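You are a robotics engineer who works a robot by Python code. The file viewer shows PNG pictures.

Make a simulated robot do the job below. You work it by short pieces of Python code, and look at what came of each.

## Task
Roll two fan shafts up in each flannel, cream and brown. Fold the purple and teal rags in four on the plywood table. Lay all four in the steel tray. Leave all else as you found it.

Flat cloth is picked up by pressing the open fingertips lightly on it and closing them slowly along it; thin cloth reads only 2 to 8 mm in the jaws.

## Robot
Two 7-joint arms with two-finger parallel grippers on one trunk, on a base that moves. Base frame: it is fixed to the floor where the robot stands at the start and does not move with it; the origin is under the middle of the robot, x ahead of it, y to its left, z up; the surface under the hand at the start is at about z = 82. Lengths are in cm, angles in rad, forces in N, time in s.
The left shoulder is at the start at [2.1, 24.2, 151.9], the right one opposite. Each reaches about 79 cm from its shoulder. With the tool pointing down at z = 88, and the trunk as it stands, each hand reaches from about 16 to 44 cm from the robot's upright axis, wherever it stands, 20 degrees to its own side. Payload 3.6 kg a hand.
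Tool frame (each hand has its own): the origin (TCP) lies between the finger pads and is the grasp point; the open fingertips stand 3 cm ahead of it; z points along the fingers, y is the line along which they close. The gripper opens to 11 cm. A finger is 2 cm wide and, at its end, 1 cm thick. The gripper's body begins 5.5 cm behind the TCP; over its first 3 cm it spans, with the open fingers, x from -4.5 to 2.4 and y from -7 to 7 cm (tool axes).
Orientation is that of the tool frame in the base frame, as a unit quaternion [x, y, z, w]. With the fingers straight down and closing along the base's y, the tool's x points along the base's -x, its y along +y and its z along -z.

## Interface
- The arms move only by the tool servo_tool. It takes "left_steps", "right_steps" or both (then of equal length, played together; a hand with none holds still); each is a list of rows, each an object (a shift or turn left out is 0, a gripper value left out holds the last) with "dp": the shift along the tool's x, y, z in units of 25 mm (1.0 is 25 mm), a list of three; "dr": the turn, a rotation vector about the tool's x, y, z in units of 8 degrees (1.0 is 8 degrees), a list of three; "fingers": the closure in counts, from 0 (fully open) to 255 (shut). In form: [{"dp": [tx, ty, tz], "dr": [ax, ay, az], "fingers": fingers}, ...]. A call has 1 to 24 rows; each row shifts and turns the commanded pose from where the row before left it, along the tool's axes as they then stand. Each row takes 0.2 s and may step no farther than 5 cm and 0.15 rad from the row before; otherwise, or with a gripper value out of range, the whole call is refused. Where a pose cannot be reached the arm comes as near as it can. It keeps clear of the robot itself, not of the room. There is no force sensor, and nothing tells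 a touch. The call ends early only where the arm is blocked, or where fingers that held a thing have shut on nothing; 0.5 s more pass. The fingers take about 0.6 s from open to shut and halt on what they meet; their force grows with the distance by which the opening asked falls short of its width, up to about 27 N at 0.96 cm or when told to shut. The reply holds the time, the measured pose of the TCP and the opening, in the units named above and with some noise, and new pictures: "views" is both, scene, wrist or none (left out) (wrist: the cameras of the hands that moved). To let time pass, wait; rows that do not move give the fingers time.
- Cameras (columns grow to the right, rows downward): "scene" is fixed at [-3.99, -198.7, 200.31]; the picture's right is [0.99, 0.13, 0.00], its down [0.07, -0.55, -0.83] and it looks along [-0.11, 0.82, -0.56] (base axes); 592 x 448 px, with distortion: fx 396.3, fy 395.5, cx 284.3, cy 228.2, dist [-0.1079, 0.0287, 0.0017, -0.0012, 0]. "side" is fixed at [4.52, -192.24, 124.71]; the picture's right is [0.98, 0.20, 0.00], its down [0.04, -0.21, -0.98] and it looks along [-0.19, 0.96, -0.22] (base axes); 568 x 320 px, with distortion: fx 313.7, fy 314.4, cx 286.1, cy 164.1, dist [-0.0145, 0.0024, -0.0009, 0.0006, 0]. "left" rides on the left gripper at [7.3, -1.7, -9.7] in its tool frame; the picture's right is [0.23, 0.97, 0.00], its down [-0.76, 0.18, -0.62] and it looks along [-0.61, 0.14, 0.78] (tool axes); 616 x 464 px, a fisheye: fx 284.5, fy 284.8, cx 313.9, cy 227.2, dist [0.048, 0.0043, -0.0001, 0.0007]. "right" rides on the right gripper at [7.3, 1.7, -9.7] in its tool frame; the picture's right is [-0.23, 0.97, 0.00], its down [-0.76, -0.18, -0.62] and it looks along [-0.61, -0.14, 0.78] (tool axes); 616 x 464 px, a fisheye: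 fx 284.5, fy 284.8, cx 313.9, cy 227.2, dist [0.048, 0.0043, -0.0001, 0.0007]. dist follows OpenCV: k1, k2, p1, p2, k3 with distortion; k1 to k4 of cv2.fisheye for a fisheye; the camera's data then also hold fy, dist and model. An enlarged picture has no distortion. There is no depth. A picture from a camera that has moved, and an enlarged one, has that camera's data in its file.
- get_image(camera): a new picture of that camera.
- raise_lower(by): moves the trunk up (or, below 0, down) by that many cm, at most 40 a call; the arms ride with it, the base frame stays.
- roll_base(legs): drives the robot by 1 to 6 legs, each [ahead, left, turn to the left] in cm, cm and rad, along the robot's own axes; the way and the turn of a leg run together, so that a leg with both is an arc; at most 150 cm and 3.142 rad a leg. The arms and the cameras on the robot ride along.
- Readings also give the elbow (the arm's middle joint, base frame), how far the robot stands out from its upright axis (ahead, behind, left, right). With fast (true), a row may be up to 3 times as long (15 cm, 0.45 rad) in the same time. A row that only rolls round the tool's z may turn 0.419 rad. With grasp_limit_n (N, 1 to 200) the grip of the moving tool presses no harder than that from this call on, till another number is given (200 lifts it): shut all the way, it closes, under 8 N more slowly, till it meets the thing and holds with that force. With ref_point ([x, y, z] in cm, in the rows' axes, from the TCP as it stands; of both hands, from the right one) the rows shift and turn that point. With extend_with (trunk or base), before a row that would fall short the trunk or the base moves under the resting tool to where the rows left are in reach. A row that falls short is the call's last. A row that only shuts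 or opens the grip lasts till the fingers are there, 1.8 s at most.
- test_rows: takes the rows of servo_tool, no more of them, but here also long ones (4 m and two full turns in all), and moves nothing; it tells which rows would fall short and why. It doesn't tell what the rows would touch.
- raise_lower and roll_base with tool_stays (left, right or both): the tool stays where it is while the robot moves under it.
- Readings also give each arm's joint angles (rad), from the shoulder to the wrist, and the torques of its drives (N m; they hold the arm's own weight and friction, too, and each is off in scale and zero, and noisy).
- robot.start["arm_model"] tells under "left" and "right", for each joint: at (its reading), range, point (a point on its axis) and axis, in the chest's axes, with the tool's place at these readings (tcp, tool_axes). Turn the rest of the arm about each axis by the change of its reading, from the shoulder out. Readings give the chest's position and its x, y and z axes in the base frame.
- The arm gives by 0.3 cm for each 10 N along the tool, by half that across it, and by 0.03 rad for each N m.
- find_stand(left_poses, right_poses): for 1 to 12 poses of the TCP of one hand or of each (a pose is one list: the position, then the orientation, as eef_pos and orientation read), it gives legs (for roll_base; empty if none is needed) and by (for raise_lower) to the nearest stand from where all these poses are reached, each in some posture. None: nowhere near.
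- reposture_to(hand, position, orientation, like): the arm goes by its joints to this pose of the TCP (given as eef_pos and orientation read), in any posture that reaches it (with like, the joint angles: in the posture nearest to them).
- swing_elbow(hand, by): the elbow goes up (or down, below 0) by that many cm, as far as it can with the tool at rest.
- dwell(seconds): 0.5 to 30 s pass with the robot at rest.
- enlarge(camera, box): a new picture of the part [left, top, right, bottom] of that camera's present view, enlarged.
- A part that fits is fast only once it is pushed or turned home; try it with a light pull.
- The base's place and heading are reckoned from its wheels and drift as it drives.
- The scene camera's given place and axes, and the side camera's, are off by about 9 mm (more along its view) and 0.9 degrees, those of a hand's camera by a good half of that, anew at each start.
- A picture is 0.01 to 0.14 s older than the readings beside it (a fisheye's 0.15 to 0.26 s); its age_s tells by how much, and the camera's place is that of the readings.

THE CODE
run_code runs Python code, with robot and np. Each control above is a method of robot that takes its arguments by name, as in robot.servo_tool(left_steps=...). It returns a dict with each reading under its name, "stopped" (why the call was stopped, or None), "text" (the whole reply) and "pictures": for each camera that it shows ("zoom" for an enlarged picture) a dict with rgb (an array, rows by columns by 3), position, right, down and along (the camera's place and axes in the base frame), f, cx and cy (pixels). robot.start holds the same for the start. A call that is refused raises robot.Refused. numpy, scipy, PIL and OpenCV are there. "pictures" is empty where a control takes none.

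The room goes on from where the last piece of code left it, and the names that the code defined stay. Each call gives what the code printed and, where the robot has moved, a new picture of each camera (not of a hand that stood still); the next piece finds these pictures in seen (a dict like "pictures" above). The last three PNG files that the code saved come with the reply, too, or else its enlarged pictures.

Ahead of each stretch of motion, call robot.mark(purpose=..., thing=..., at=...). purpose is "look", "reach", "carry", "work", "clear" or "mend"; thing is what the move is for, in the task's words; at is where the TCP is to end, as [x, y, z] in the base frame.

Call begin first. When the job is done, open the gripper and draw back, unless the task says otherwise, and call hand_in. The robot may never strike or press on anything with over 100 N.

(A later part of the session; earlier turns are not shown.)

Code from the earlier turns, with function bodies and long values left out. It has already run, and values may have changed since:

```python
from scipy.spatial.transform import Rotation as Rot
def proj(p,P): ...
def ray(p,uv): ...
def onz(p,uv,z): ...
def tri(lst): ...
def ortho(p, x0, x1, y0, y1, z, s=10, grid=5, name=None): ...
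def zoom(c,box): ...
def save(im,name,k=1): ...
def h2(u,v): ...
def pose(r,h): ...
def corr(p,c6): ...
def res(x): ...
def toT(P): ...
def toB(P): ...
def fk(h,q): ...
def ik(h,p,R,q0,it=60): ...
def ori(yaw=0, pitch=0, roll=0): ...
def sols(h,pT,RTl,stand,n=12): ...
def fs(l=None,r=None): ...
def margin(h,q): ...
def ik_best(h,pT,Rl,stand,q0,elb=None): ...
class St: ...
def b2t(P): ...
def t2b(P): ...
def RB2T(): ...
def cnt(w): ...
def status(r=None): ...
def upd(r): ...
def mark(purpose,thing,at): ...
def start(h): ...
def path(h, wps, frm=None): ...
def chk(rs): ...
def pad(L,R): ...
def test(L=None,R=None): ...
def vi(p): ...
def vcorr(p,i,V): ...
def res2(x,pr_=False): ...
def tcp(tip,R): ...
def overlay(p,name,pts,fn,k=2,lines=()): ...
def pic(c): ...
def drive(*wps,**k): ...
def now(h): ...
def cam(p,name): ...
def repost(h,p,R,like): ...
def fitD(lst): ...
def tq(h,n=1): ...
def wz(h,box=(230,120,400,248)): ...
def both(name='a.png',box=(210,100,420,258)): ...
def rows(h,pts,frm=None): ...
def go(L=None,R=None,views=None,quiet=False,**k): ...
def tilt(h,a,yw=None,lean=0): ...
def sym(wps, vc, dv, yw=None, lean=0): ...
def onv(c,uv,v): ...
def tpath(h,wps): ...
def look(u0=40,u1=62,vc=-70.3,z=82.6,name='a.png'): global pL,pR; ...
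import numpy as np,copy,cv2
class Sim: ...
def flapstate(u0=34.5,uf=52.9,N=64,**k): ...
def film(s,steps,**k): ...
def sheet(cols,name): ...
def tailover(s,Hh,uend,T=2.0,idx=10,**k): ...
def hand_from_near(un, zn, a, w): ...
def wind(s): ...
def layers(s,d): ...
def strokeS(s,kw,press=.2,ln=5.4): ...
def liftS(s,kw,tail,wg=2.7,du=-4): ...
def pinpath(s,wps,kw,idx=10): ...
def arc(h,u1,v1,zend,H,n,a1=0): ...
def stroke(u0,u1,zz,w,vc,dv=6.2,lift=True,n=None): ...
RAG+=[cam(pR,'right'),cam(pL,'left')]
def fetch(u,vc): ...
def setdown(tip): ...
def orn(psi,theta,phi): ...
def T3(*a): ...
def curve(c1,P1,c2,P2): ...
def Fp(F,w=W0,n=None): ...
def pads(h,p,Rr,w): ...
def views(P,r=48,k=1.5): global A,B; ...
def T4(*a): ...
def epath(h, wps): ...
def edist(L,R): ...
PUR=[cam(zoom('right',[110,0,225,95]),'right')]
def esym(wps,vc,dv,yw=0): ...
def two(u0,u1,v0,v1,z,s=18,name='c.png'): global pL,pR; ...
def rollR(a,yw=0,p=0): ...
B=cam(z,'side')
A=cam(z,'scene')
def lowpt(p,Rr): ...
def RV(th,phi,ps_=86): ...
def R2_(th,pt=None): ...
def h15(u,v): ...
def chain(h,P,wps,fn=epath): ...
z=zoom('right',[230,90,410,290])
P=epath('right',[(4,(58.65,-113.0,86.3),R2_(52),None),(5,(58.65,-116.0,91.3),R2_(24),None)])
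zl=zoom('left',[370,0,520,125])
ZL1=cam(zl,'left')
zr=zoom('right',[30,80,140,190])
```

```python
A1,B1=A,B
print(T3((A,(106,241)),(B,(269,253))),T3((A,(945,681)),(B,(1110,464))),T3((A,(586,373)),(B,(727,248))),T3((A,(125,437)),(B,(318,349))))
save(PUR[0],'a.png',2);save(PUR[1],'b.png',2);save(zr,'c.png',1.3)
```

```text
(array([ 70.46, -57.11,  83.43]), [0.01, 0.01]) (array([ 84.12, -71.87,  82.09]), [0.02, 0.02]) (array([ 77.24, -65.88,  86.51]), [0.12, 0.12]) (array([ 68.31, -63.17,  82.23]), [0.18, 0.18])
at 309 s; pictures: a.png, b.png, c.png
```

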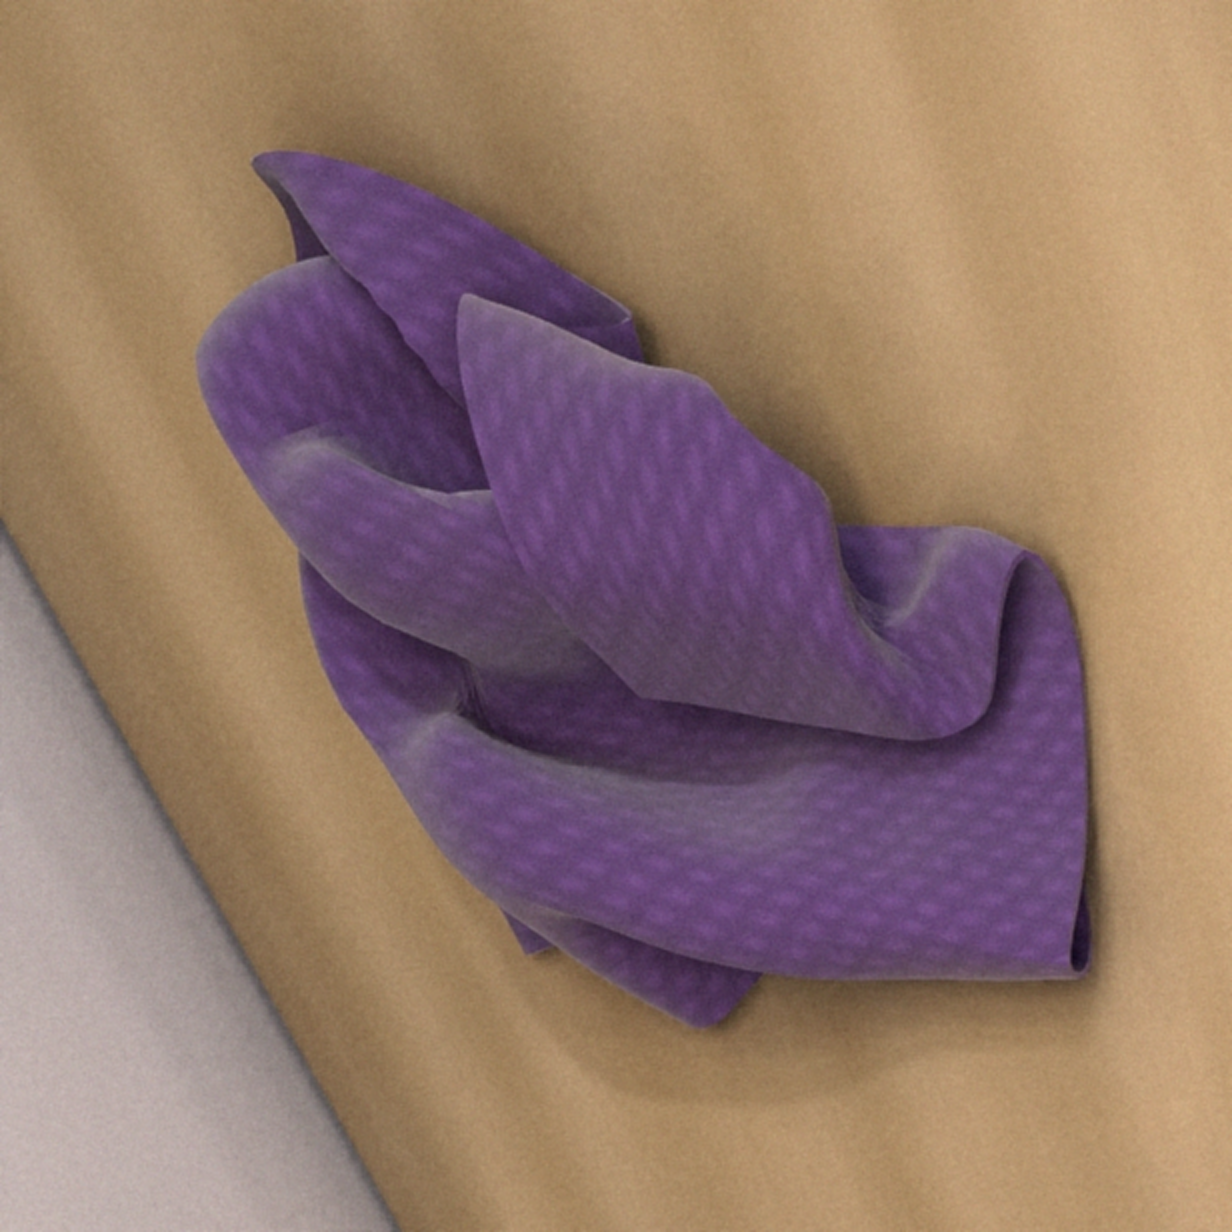

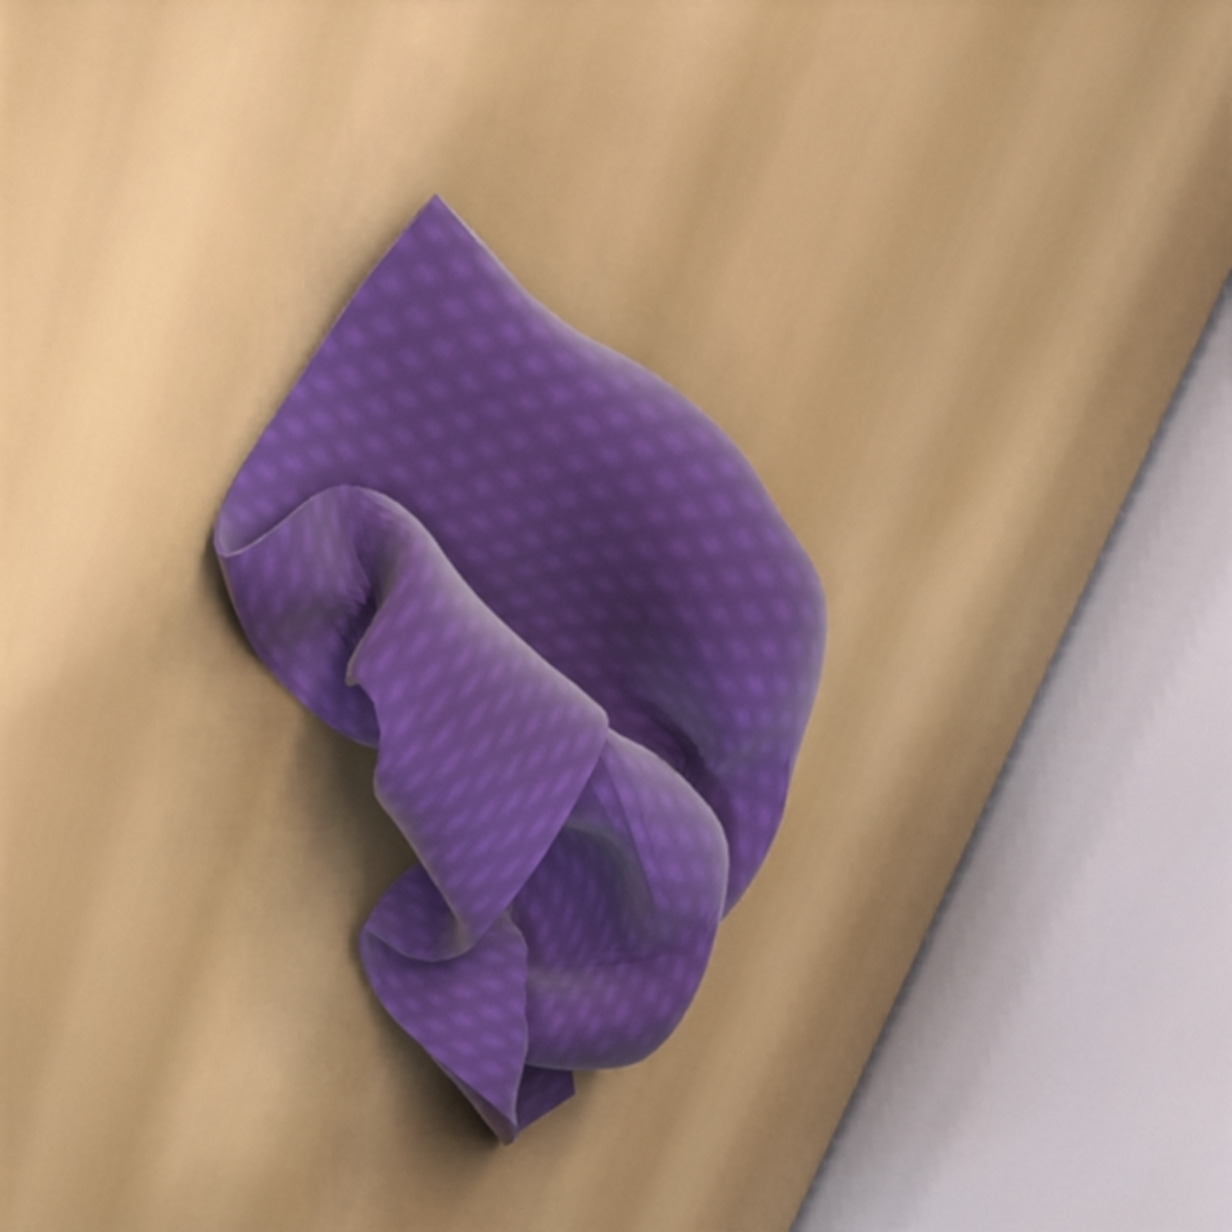

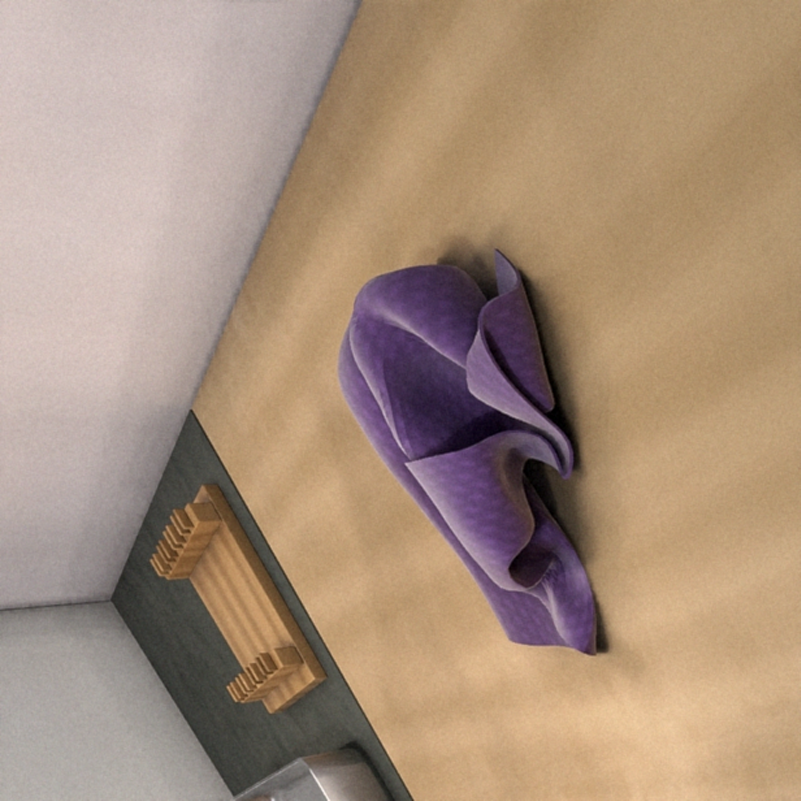

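```python
print(T3((PUR[0],(643,696)),(PUR[1],(607,720))),T3((PUR[0],(643,696)),(PUR[1],(607,720)),(A1,(586,373)),(B1,(727,248))))
print('left edge')
EL=curve(PUR[0],[(700,704),(750,712),(800,721),(850,730),(930,738),(985,712),(1000,620)],PUR[1],[(607,720),(520,645),(440,555),(400,505),(350,486),(310,497),(228,553)])
print('left edge w scene')
EL2=curve(PUR[0],[(700,704),(750,712),(800,721),(850,730),(930,738)],B1,[(727,248),(640,252),(560,262),(500,272),(462,281),(430,303),(400,318)])
print('right edge')
ER=curve(PUR[0],[(605,662),(570,625),(515,545),(480,460),(458,340)],A1,[(586,373),(610,420),(628,475),(640,530),(646,575),(635,600)])
print('near fold')
EN=curve(PUR[0],[(705,380),(825,495),(845,580)],A1,[(640,560),(600,528),(520,512),(430,495),(400,455),(360,430),(330,460)])
save(np.hstack([ortho(PUR[0],66,90,-77,-53,85.5,s=25,grid=2),ortho(PUR[1],66,90,-77,-53,85.5,s=25,grid=2)]),'c.png')
```

```text
(array([ 79.55, -63.93,  82.42]), [0.42, 0.42]) (array([ 78.3 , -64.06,  84.95]), [1.34, 0.74, 0.25, 1.13])
left edge
(700, 704) [ 77.7  -63.34  82.4 ] [0.02, 0.02]
(750, 712) [ 76.65 -62.95  82.2 ] [0.01, 0.01]
(800, 721) [ 75.63 -62.54  82.04] [0.0, 0.0]
(850, 730) [ 74.56 -62.11  81.92] [0.01, 0.01]
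(930, 738) [ 72.67 -61.48  81.94] [0.0, 0.0]
(985, 712) [ 71.15 -61.56  81.9 ] [0.01, 0.01]
(1000, 620) [ 69.55 -62.62  82.72] [0.01, 0.01]
left edge w scene
(700, 704) [ 75.69 -62.47  84.98] [0.0, 0.0]
(750, 712) [ 74.84 -62.15  84.68] [0.01, 0.01]
(800, 721) [ 73.98 -61.82  84.35] [0.0, 0.0]
(850, 730) [ 73.19 -61.51  83.92] [0.0, 0.0]
(930, 738) [ 72.1  -61.22  82.84] [0.0, 0.0]
right edge
(605, 662) [ 80.67 -65.07  81.11] [0.0, 0.0]
(570, 625) [ 79.72 -65.22  82.83] [0.0, 0.0]
(515, 545) [ 77.8  -65.53  85.67] [0.0, 0.0]
(480, 460) [ 77.   -66.44  86.54] [0.0, 0.0]
(458, 340) [ 77.07 -68.45  85.61] [0.0, 0.0]
near fold
(705, 380) [ 72.94 -66.97  84.5 ] [0.0, 0.0]
(825, 495) [ 72.19 -65.28  83.24] [0.05, 0.05]
(845, 580) [ 73.01 -64.28  82.37] [0.02, 0.02]
at 309 s; pictures: c.png
```

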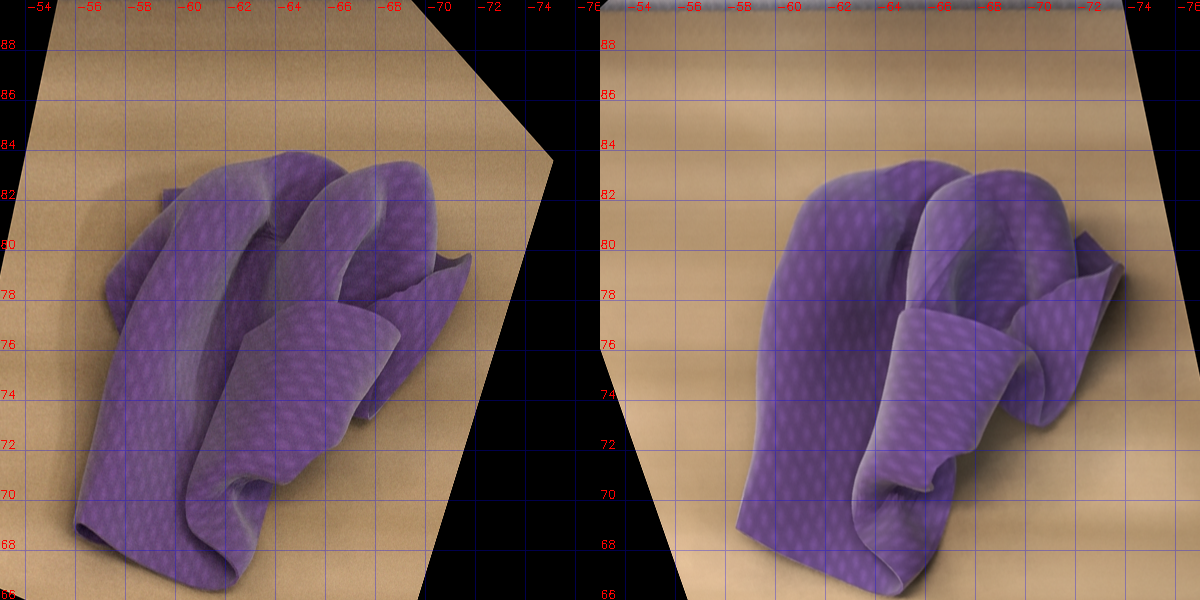

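```python
PR=epath('right',[(2,(58.65,-117.9,91.6),R2_(20),None),(3,(58.65,-112.0,94.2),R2_(3),None),(3,(58.65,-104.5,91.6),R2_(-16),None),(3,(58.65,-99.6,87.3),R2_(-32),None),(2,(58.65,-97.9,85.3),R2_(-39),None)])
RLp=ori(-190,-25)
PL=tpath('left',[(13,(68,-57.3,90.5),RLp,4.4)])
test(L=PL,R=PR)
print(lowpt(*PR[-1][:2]),RLp.apply([0,0,1]),RLp.apply([1,0,0]))
```

```text
left 13 (np.float64(1.69), np.float64(0.133)) right 13 (np.float64(3.0), np.float64(0.111)) every row is in reach
[ 52.2 -89.3  84.5] [ 0.42 -0.07 -0.91] [ 0.89 -0.16  0.42]
at 309 s; pictures: scene, side
```

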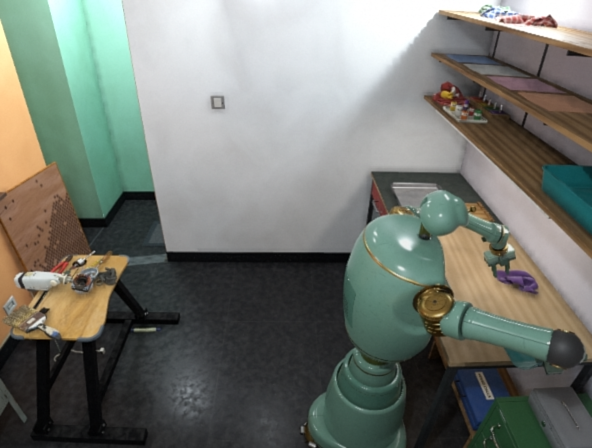

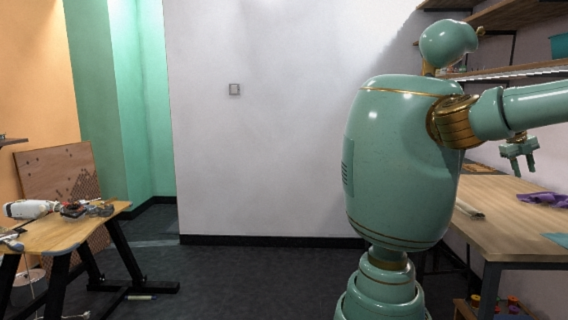

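```python
PR=epath('right',[(2,(58.65,-117.9,91.6),R2_(20),None),(3,(58.65,-112.0,94.2),R2_(3),None),(3,(58.65,-104.8,91.7),R2_(-16),None),(3,(58.65,-100.2,87.7),R2_(-31),None),(3,(58.65,-98.3,85.6),R2_(-39),None)])
PL=tpath('left',[(14,(68,-57.3,90.5),RLp,4.4)])
mark('work','teal rag',PR[-1][0])
r=go(L=PL,R=PR)
status()
views((59,-102,83),r=30)
pR=pic('right');save(np.hstack([cv2.resize(pR['rgb'],None,fx=1.3,fy=1.3)[:600],ortho(cam(pR,'right'),47,71,-114,-90,81.9,s=25,grid=2)]),'c.png')
```

```text
left err [-0.02 -0.03  0.  ] 0.2 w 4.28
right err [-0.01  0.07 -0.03] 0.3 w 0.27
left [ 66.73 -57.11  93.22] z [ 0.42 -0.07 -0.91] y [-0.18 -0.98 -0.  ] w 4.28 q [ 1.19  0.96 -1.04  1.44  1.57 -1.41 -2.5 ] tq [13.25  5.34  6.96  1.22 -0.22  0.23  0.03] elb [ 31. -47. 110.]
right [ 58.17 -97.46  86.51] z [ 0.35 -0.6  -0.72] y [-0.02 -0.78  0.63] w 0.27 q [ 1.74 -0.31 -2.34  1.11 -2.25  1.79  0.81] tq [16.04  2.1   3.72 -1.74 -0.41  0.31  0.05] elb [  42. -108.  118.]
base [  5.17 -94.57] -0.012 chest [ 10.68 -94.5  119.18] [ 0.98  0.12 -0.14] stopped None t 313.1
at 313 s; pictures: scene, right, left, side, a.png, b.png, c.png
```

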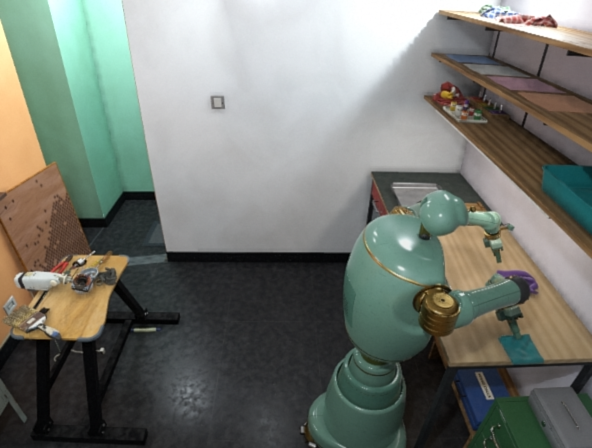

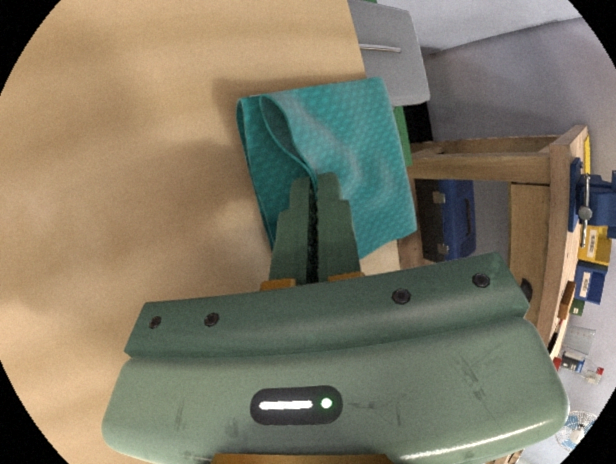

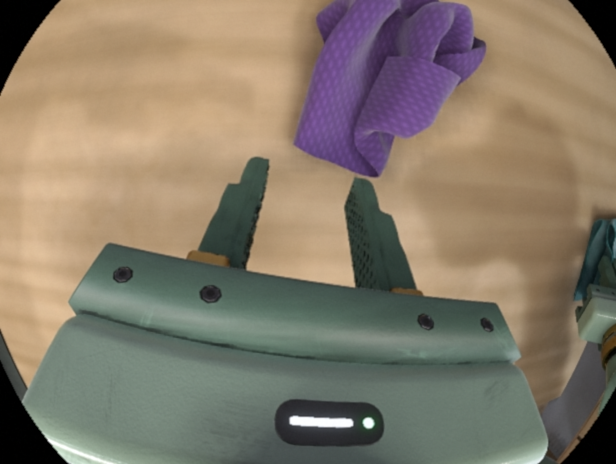

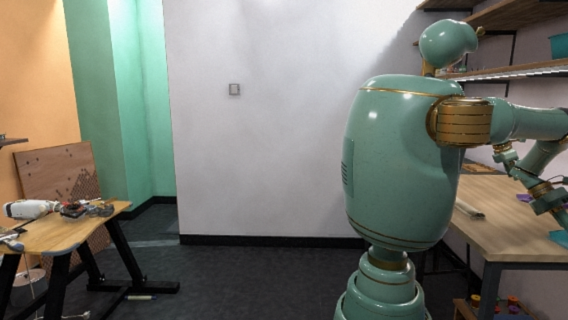

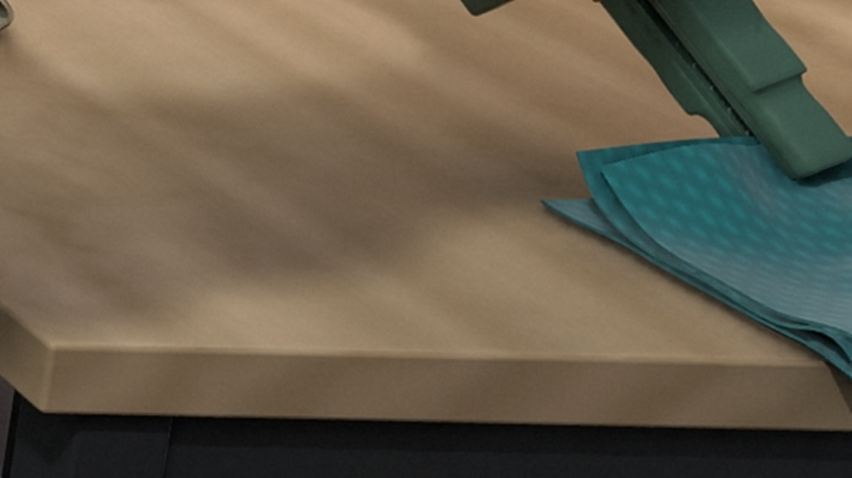

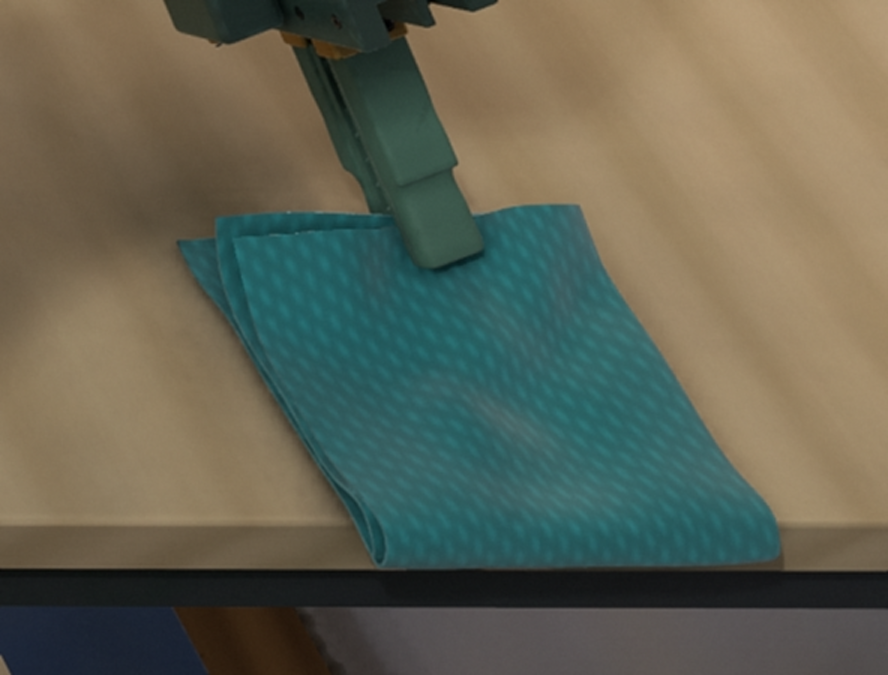

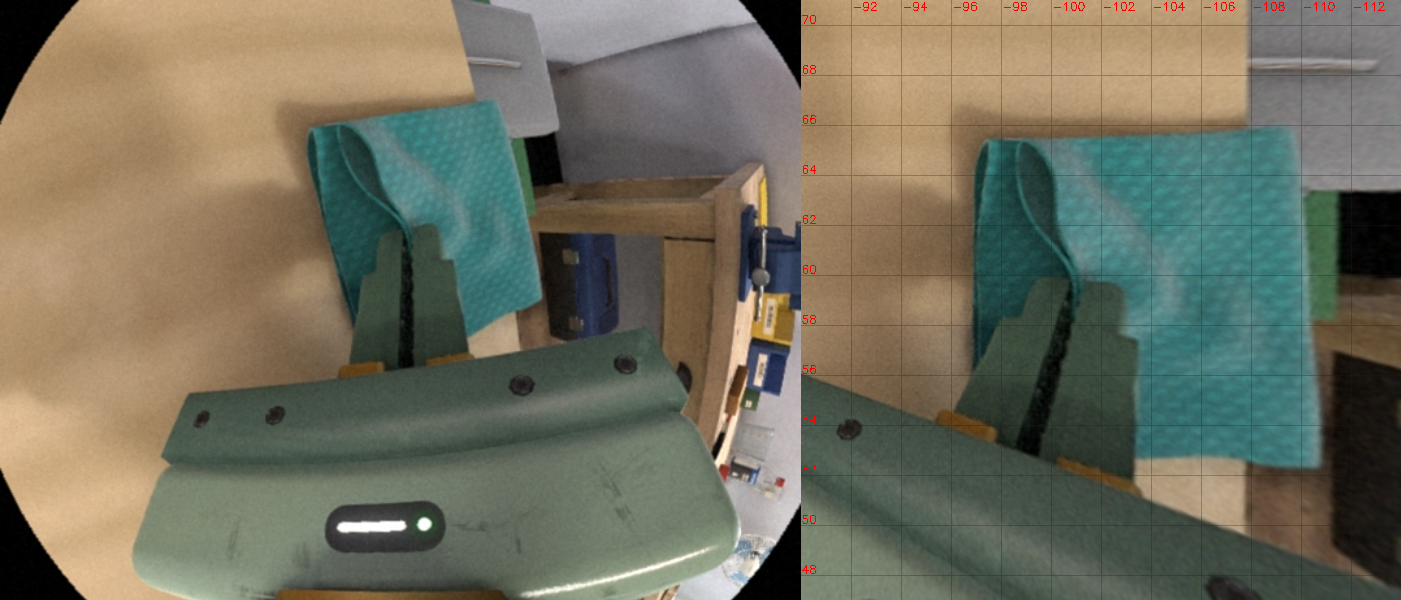

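```python
for a,b in[((178,241),(542,201)),((216,218),(577,152)),((233,238),(602,168))]:
    print(tri([(A,h15(*a)),(B,h15(*b))]))
cR=cam(pR,'right')
print(tri([(A,h15(385,562)),(cR,(416,230))]),tri([(A,h15(779,545)),(cR,(382,78))]))
P=epath('right',[(2,(58.55,-97.8,85.35),R2_(-41),None),(1,(58.55,-97.7,85.5),R2_(-41),1.5),(3,(57.8,-94.6,87.8),R2_(-38),2.2),(3,(56,-93.5,93),R2_(-25),3.5)])
test(R=P)
```

```text
(array([ 53.03, -97.18,  82.01]), [0.01, 0.01])
(array([ 53.09, -98.17,  84.31]), [0.02, 0.02])
(array([ 53.49, -98.75,  84.  ]), [0.01, 0.01])
(array([  52.92, -110.  ,   82.56]), [0.28, 0.28]) (array([  65.83, -109.29,   82.25]), [0.11, 0.11])
right 9 (np.float64(2.26), np.float64(0.076)) every row is in reach
at 313 s; pictures: scene, side
```

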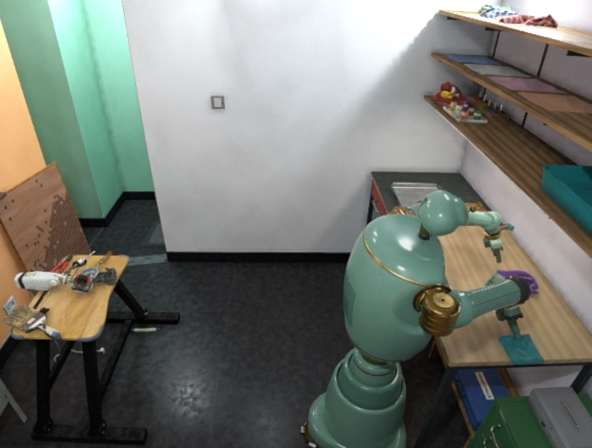

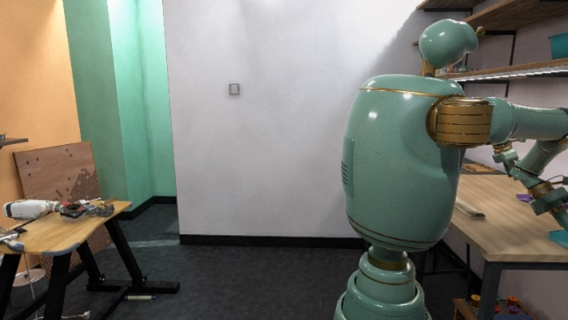

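```python
zl=zoom('left',[280,0,500,200]);ZL2=cam(zl,'left');save(zl,'c.png',2)
print(ZL2['position'])
save(np.hstack([ortho(ZL2,66,86,-75,-53,83.5,s=28,grid=2),ortho(ZL1,66,86,-75,-53,83.5,s=28,grid=2)]),'a.png')
```

```text
[ 69.45 -56.27 105.09]
at 313 s; pictures: c.png, a.png
```

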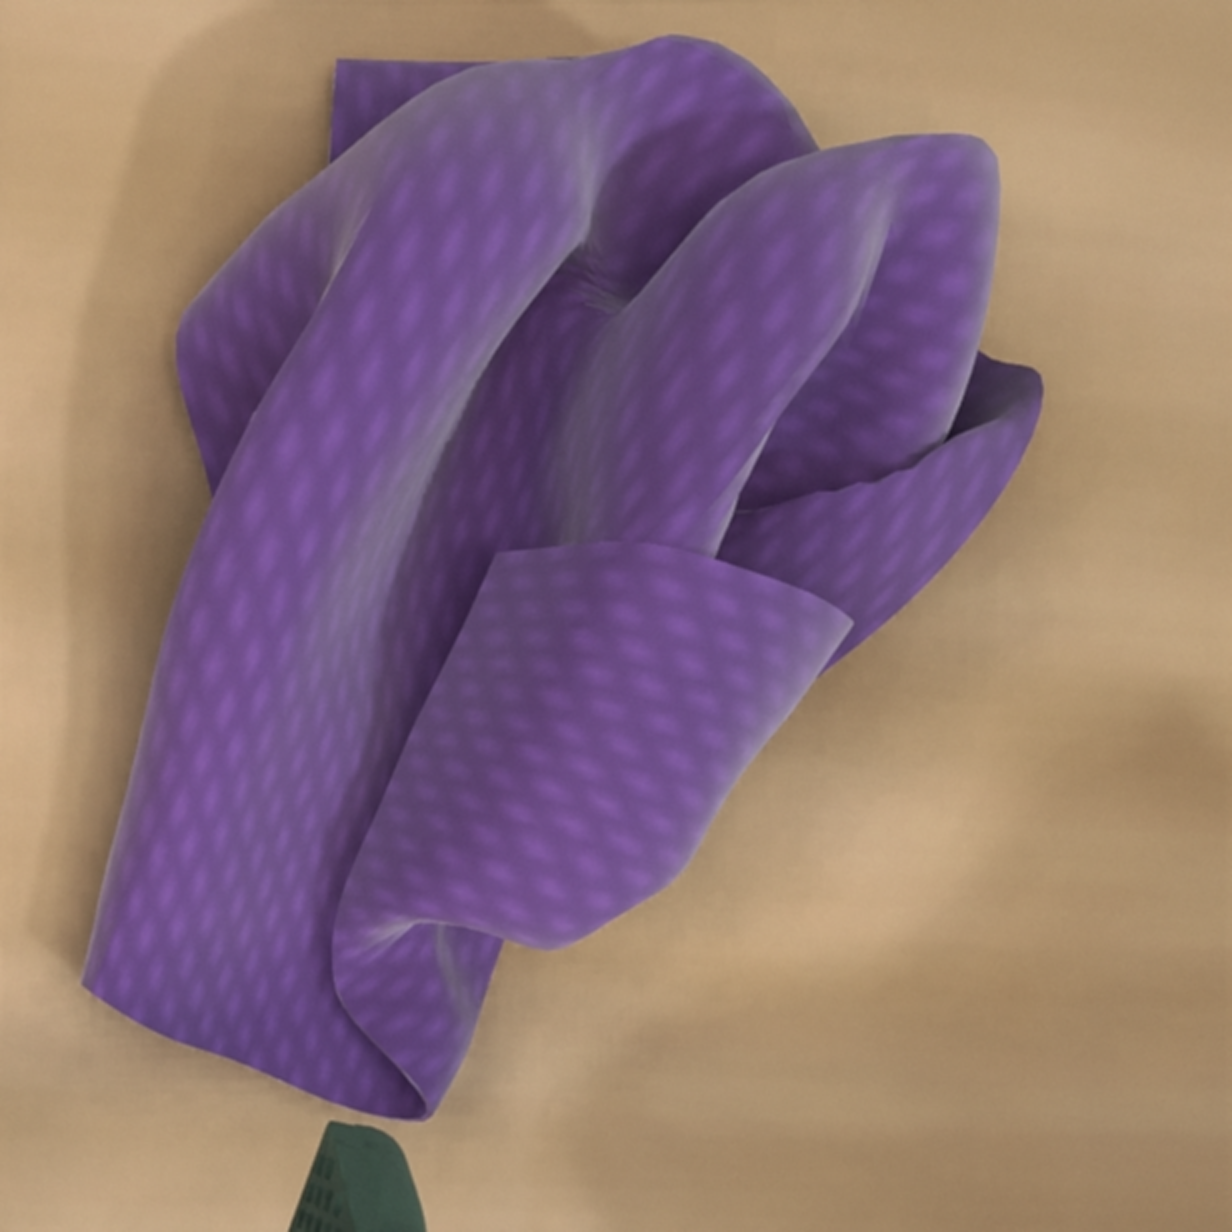

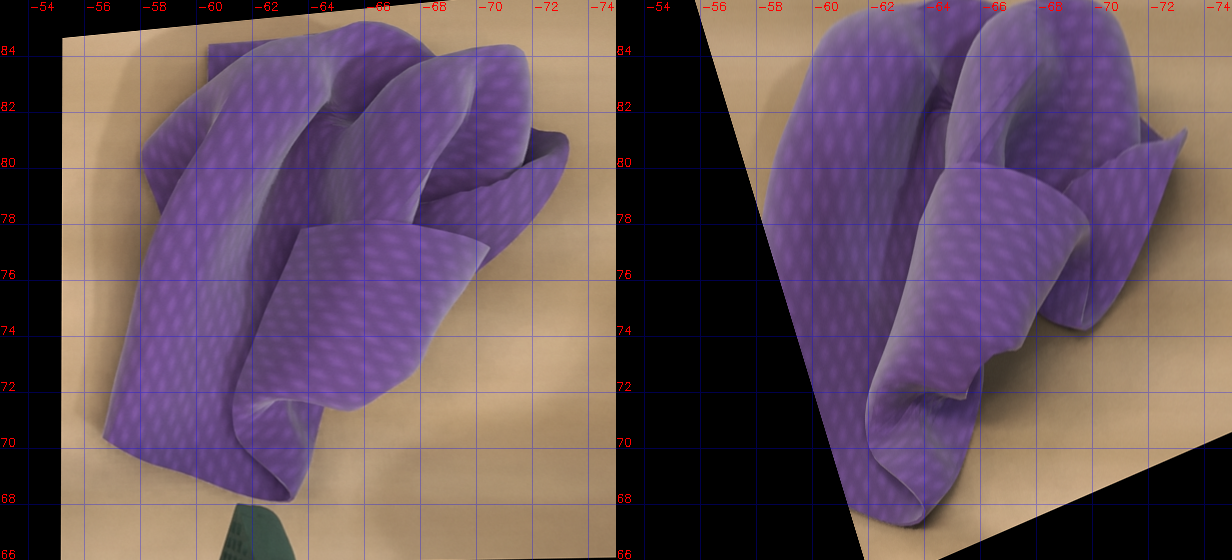

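```python
print(T3((ZL2,(497,551)),(PUR[0],(643,696))),T3((ZL2,(497,551)),(ZL1,(578,488))),T3((ZL2,(497,551)),(ZL1,(612,585))))
print(T3((ZL2,(84,984)),(PUR[0],(1075,965))),T3((ZL2,(84,984)),(A1,(106,241)),(B1,(269,253))))
print('left edge');curve(ZL2,[(470,610),(430,695),(390,785),(350,875),(333,950),(350,1020),(400,1070)],ZL1,[(578,488),(490,375),(420,255),(370,180),(300,147),(245,172),(180,235),(120,282)])
print('right edge');curve(ZL2,[(550,546),(620,541),(700,555),(780,585),(850,622)],ZL1,[(578,488),(605,560),(612,600),(590,650),(545,725),(460,830),(400,876)])
print('left ridge');curve(ZL2,[(100,930),(130,790),(170,620),(212,500)],B1,[(269,253),(330,253),(420,250),(500,238),(600,223),(700,216)])
print('valley side');curve(ZL2,[(150,1025),(250,1062),(350,1105)],A1,[(106,241),(100,320),(102,400),(112,430),(130,438)])
```

```text
(array([ 77.52, -63.31,  84.32]), [0.14, 0.14]) (array([ 77.9 , -63.79,  83.6 ]), [0.1, 0.1]) (array([ 78.21, -64.29,  84.25]), [0.92, 0.92])
(array([ 70.43, -56.63,  83.13]), [0.08, 0.08]) (array([ 70.54, -56.83,  83.3 ]), [0.19, 0.12, 0.1])
left edge
(470, 610) [ 77.02 -63.45  83.27] [0.02, 0.02]
(430, 695) [ 75.72 -62.95  82.86] [0.01, 0.01]
(390, 785) [ 74.2  -62.37  82.77] [0.01, 0.01]
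(350, 875) [ 72.62 -61.77  82.55] [0.0, 0.0]
(333, 950) [ 71.27 -61.61  82.2 ] [0.0, 0.0]
(350, 1020) [ 70.02 -62.08  82.5 ] [0.12, 0.12]
(400, 1070) [ 69.04 -62.56  84.23] [0.0, 0.0]
right edge
(550, 546) [ 77.6  -64.29  84.5 ] [0.01, 0.01]
(620, 541) [ 77.29 -64.97  85.66] [0.0, 0.0]
(700, 555) [ 76.84 -65.87  86.52] [0.0, 0.0]
(780, 585) [ 76.42 -67.05  86.78] [0.0, 0.0]
(850, 622) [ 76.06 -68.38  86.6 ] [0.0, 0.0]
left ridge
(100, 930) [ 71.35 -56.98  83.4 ] [0.0, 0.0]
(130, 790) [ 73.68 -57.46  83.64] [0.0, 0.0]
(170, 620) [ 76.22 -58.03  84.21] [0.01, 0.01]
(212, 500) [ 77.77 -58.58  84.73] [0.01, 0.01]
valley side
(150, 1025) [ 69.77 -57.94  84.15] [0.09, 0.09]
(250, 1062) [ 69.08 -59.88  83.34] [0.0, 0.0]
(350, 1105) [ 68.3  -62.04  82.72] [0.0, 0.0]
at 313 s; pictures: none, as the robot has not moved
```

```python
RLp=Rot.from_rotvec(np.radians(-10)*np.array([.97,-.22,0]))*ori(-193,-25)
print(RLp.apply([0,0,1]),RLp.apply([0,1,0]))
PR=epath('right',[(2,(58.55,-97.7,85.35),R2_(-41),None),(1,(58.55,-97.6,85.5),R2_(-41),1.5),(3,(57.8,-94.6,87.8),R2_(-38),2.2),(4,(55,-96,95),R2_(-15),4)])
PL=tpath('left',[(3,None,None,None),(4,(71.6,-57.9,86),RLp,4.4),(3,(72.6,-58.2,82.85),RLp,None)])
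test(L=PL,R=PR)
mark('clear','teal rag',PR[-1][0])
r=go(L=PL,R=PR)
status()
views((59,-102,83),r=30)
zl=zoom('left',[200,40,460,280]);save(zl,'c.png',1.5)
```

```text
[ 0.38 -0.25 -0.89] [-0.22 -0.96  0.17]
left 10 (np.float64(1.94), np.float64(0.045)) right 10 (np.float64(2.65), np.float64(0.1)) every row is in reach
left err [-0.05 -0.1   0.  ] 0.3 w 4.28
right err [-0.02  0.09  0.02] 0.2 w 4.06
left [ 71.42 -57.56  85.53] z [ 0.37 -0.25 -0.89] y [-0.23 -0.96  0.17] w 4.28 q [ 1.15  0.69 -0.96  0.88  1.69 -1.26 -2.97] tq [14.87  5.05  5.11  2.12  0.2   0.39  0.07] elb [ 35. -52. 107.]
right [ 54.5  -95.59  96.18] z [ 0.37 -0.25 -0.89] y [-0.03 -0.97  0.26] w 4.06 q [ 1.88  0.05 -1.92  1.65 -2.37  1.79  1.04] tq [14.85  2.04  6.05 -0.7  -0.27  0.24 -0.02] elb [  43. -118.  123.]
base [  5.17 -94.57] -0.012 chest [ 10.7  -94.46 119.2 ] [ 0.98  0.12 -0.14] stopped None t 315.7
at 316 s; pictures: scene, right, left, side, a.png, b.png, c.png
```

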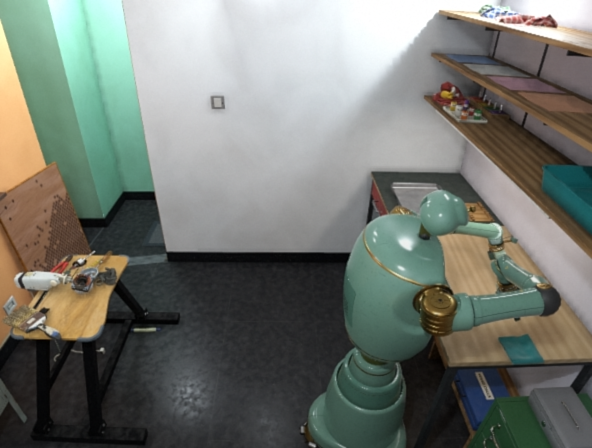

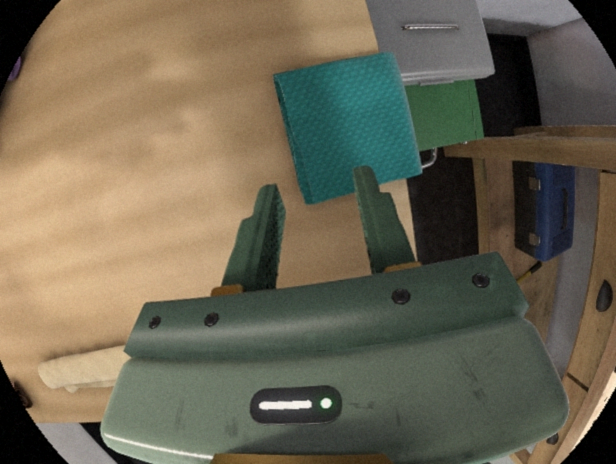

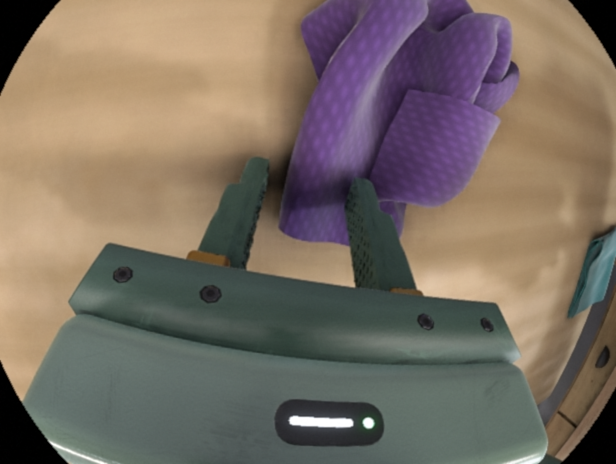

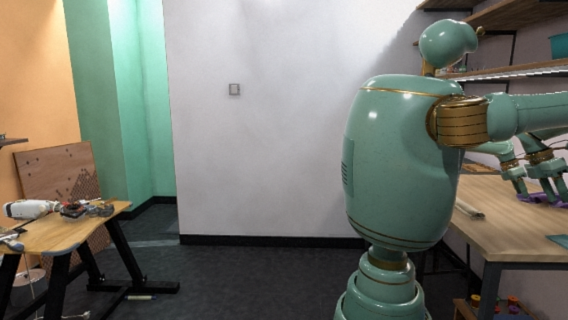

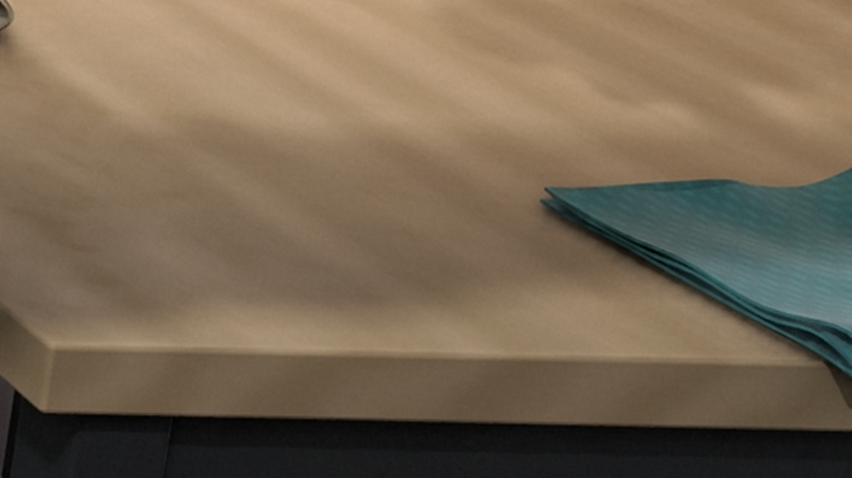

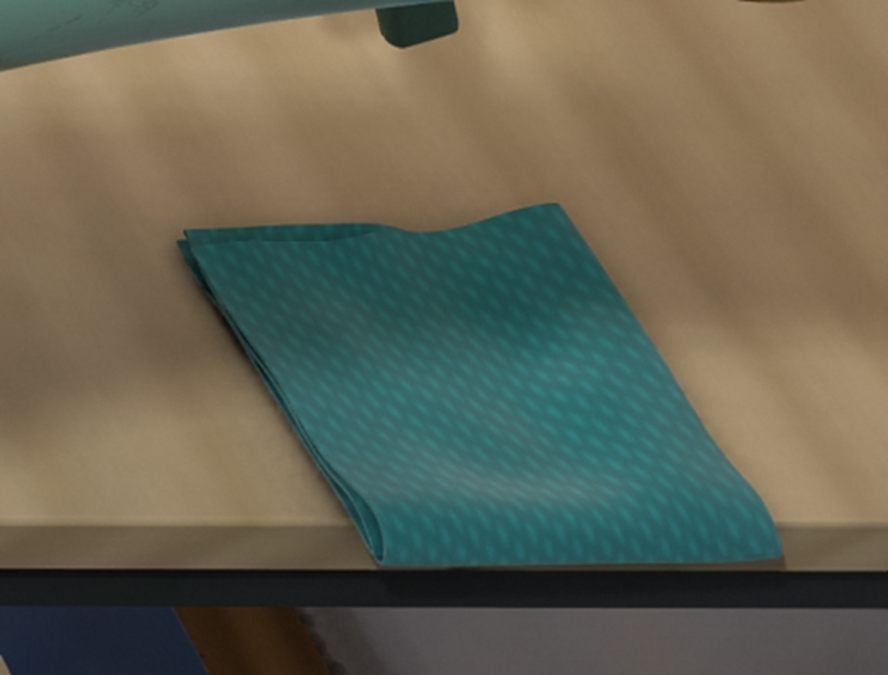

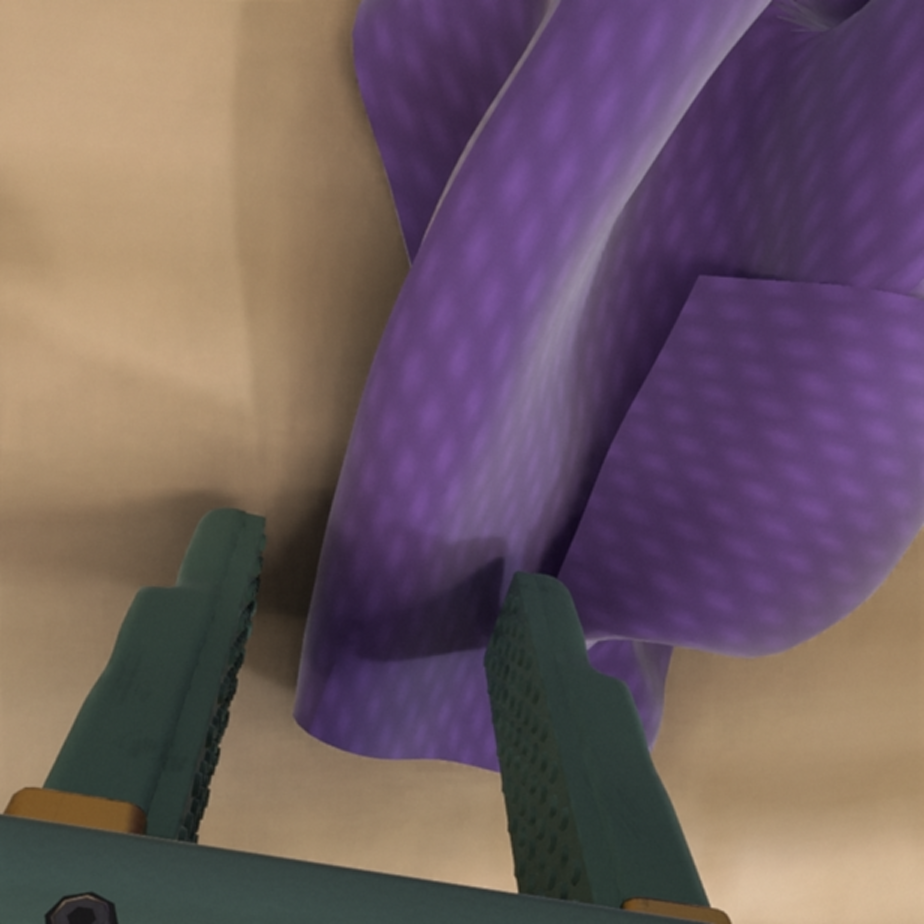

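```python
R1=Rot.from_euler('z',2,degrees=True)*RLp
mark('reach','purple rag',tcp((72.6,-58.2,82.55),R1))
P=tpath('left',[(2,(72.6,-58.2,82.65),R1,1.8),(1,(72.6,-58.2,82.55),R1,0)])
r=go(L=P);w=r['left_grip_width']
zl=zoom('left',[200,40,460,280]);save(zl,'c.png',1.5)
PL=tpath('left',[(4,(70,-60.5,89.5),ori(-175,-25),None),(4,(64,-68,97),Rot.from_euler('y',-22,degrees=True)*ori(-148),None),(4,(57,-78,104.5),Rot.from_euler('y',-17,degrees=True)*ori(-119),None),(5,(51,-86,113.5),tilt('left',8,0,0),None)])
PR=tpath('right',[(17,(51,-104,99),ori(90,55),5)])
test(L=PL,R=PR)
print([round(float(np.hypot(*( (p-R.apply([0,0,19]))[[0,2]]-[57,131.5]))),1) for p,R,w_ in PL])
```

```text
left err [ 0.05 -0.13  0.08] 0.2 w 0.25
left 17 (np.float64(3.76), np.float64(0.128)) right 17 (np.float64(0.75), np.float64(0.123)) every row is in reach
[28.2, 26.2, 24.3, 22.4, 20.3, 18.2, 16.1, 14.2, 12.3, 10.7, 9.6, 8.8, 8.2, 8.1, 8.4, 9.0, 9.8]
at 317 s; pictures: scene, left, side, c.png
```

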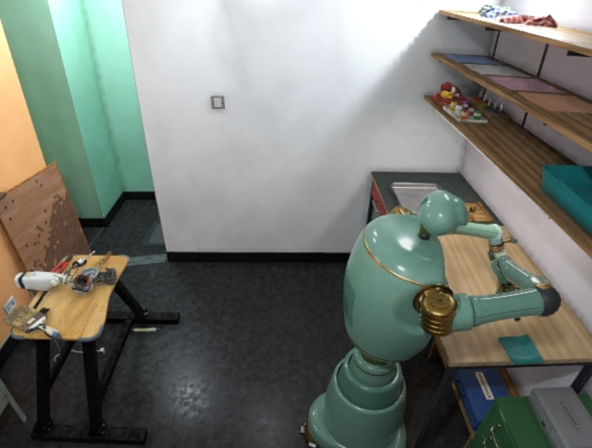

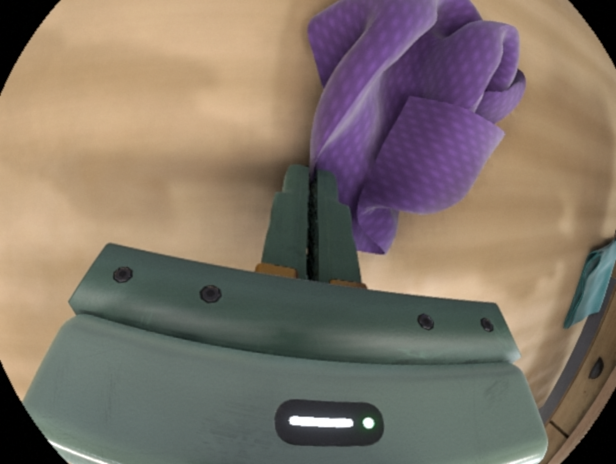

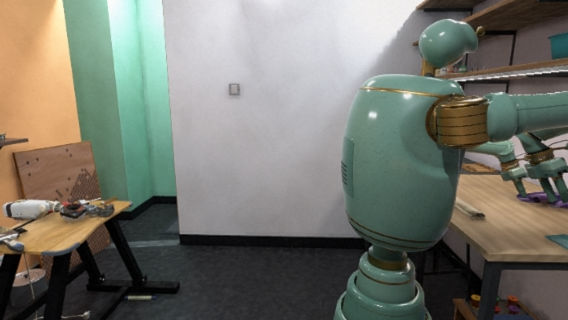

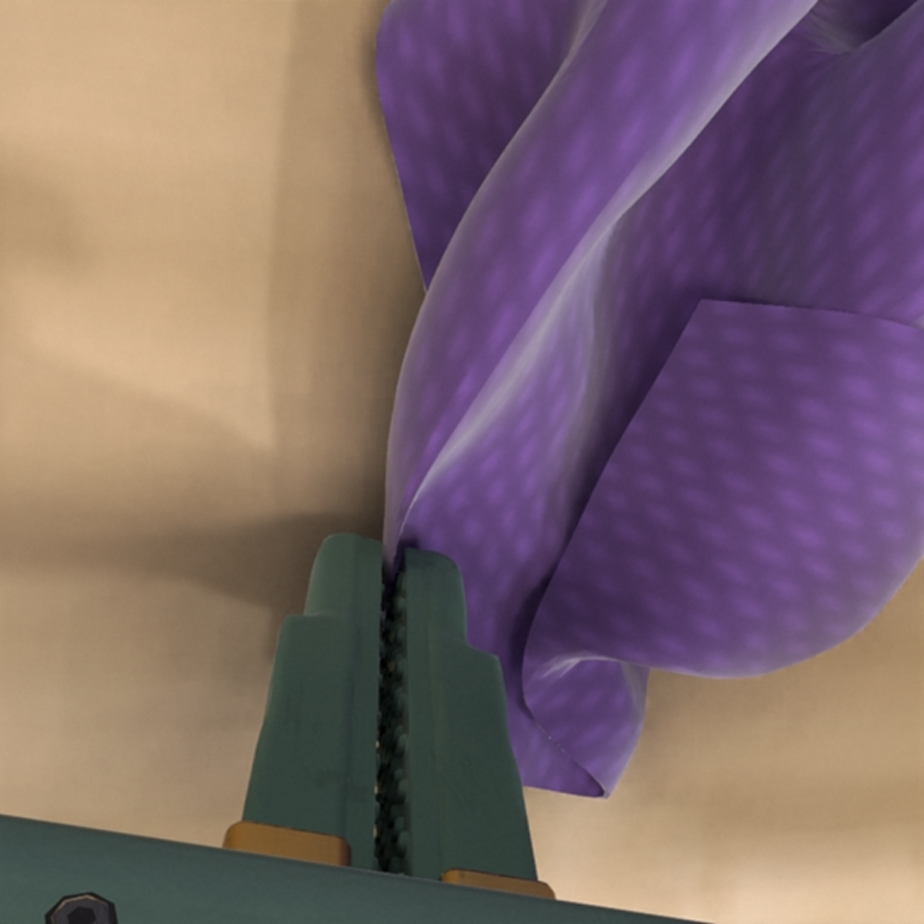

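```python
mark('carry','purple rag',PL[-1][0])
r=go(L=PL,R=PR)
status()
views((51,-88,100),r=48)
pR=pic('right');pL=pic('left');save(np.hstack([pL['rgb'],pR['rgb']]),'c.png',1.3)
```

```text
left err [-0.07 -0.05  0.04] 0.1 w 0.25
right err [ 0.02 -0.02  0.04] 0.3 w 4.95
left [ 50.51 -86.05 116.51] z [ 0.14 -0.   -0.99] y [ 0.99 -0.    0.14] w 0.25 q [ 2.12  0.5  -1.53  1.82  2.54 -2.07  0.48] tq [12.48 -0.22  6.8  -2.49 -0.3  -0.03  0.01] elb [ 39. -58. 130.]
right [  51.02 -106.47  100.76] z [ 0.    0.82 -0.57] y [-1.  0. -0.] w 4.95 q [ 1.07  0.9  -0.96  1.92 -1.59  1.23  1.97] tq [12.78  4.15  6.58  2.48  0.46 -0.06 -0.01] elb [  30. -142.  107.]
base [  5.17 -94.57] -0.012 chest [ 10.7  -94.51 119.2 ] [ 0.98  0.12 -0.14] stopped None t 320.8
at 323 s; pictures: scene, right, left, side, a.png, b.png, c.png
```

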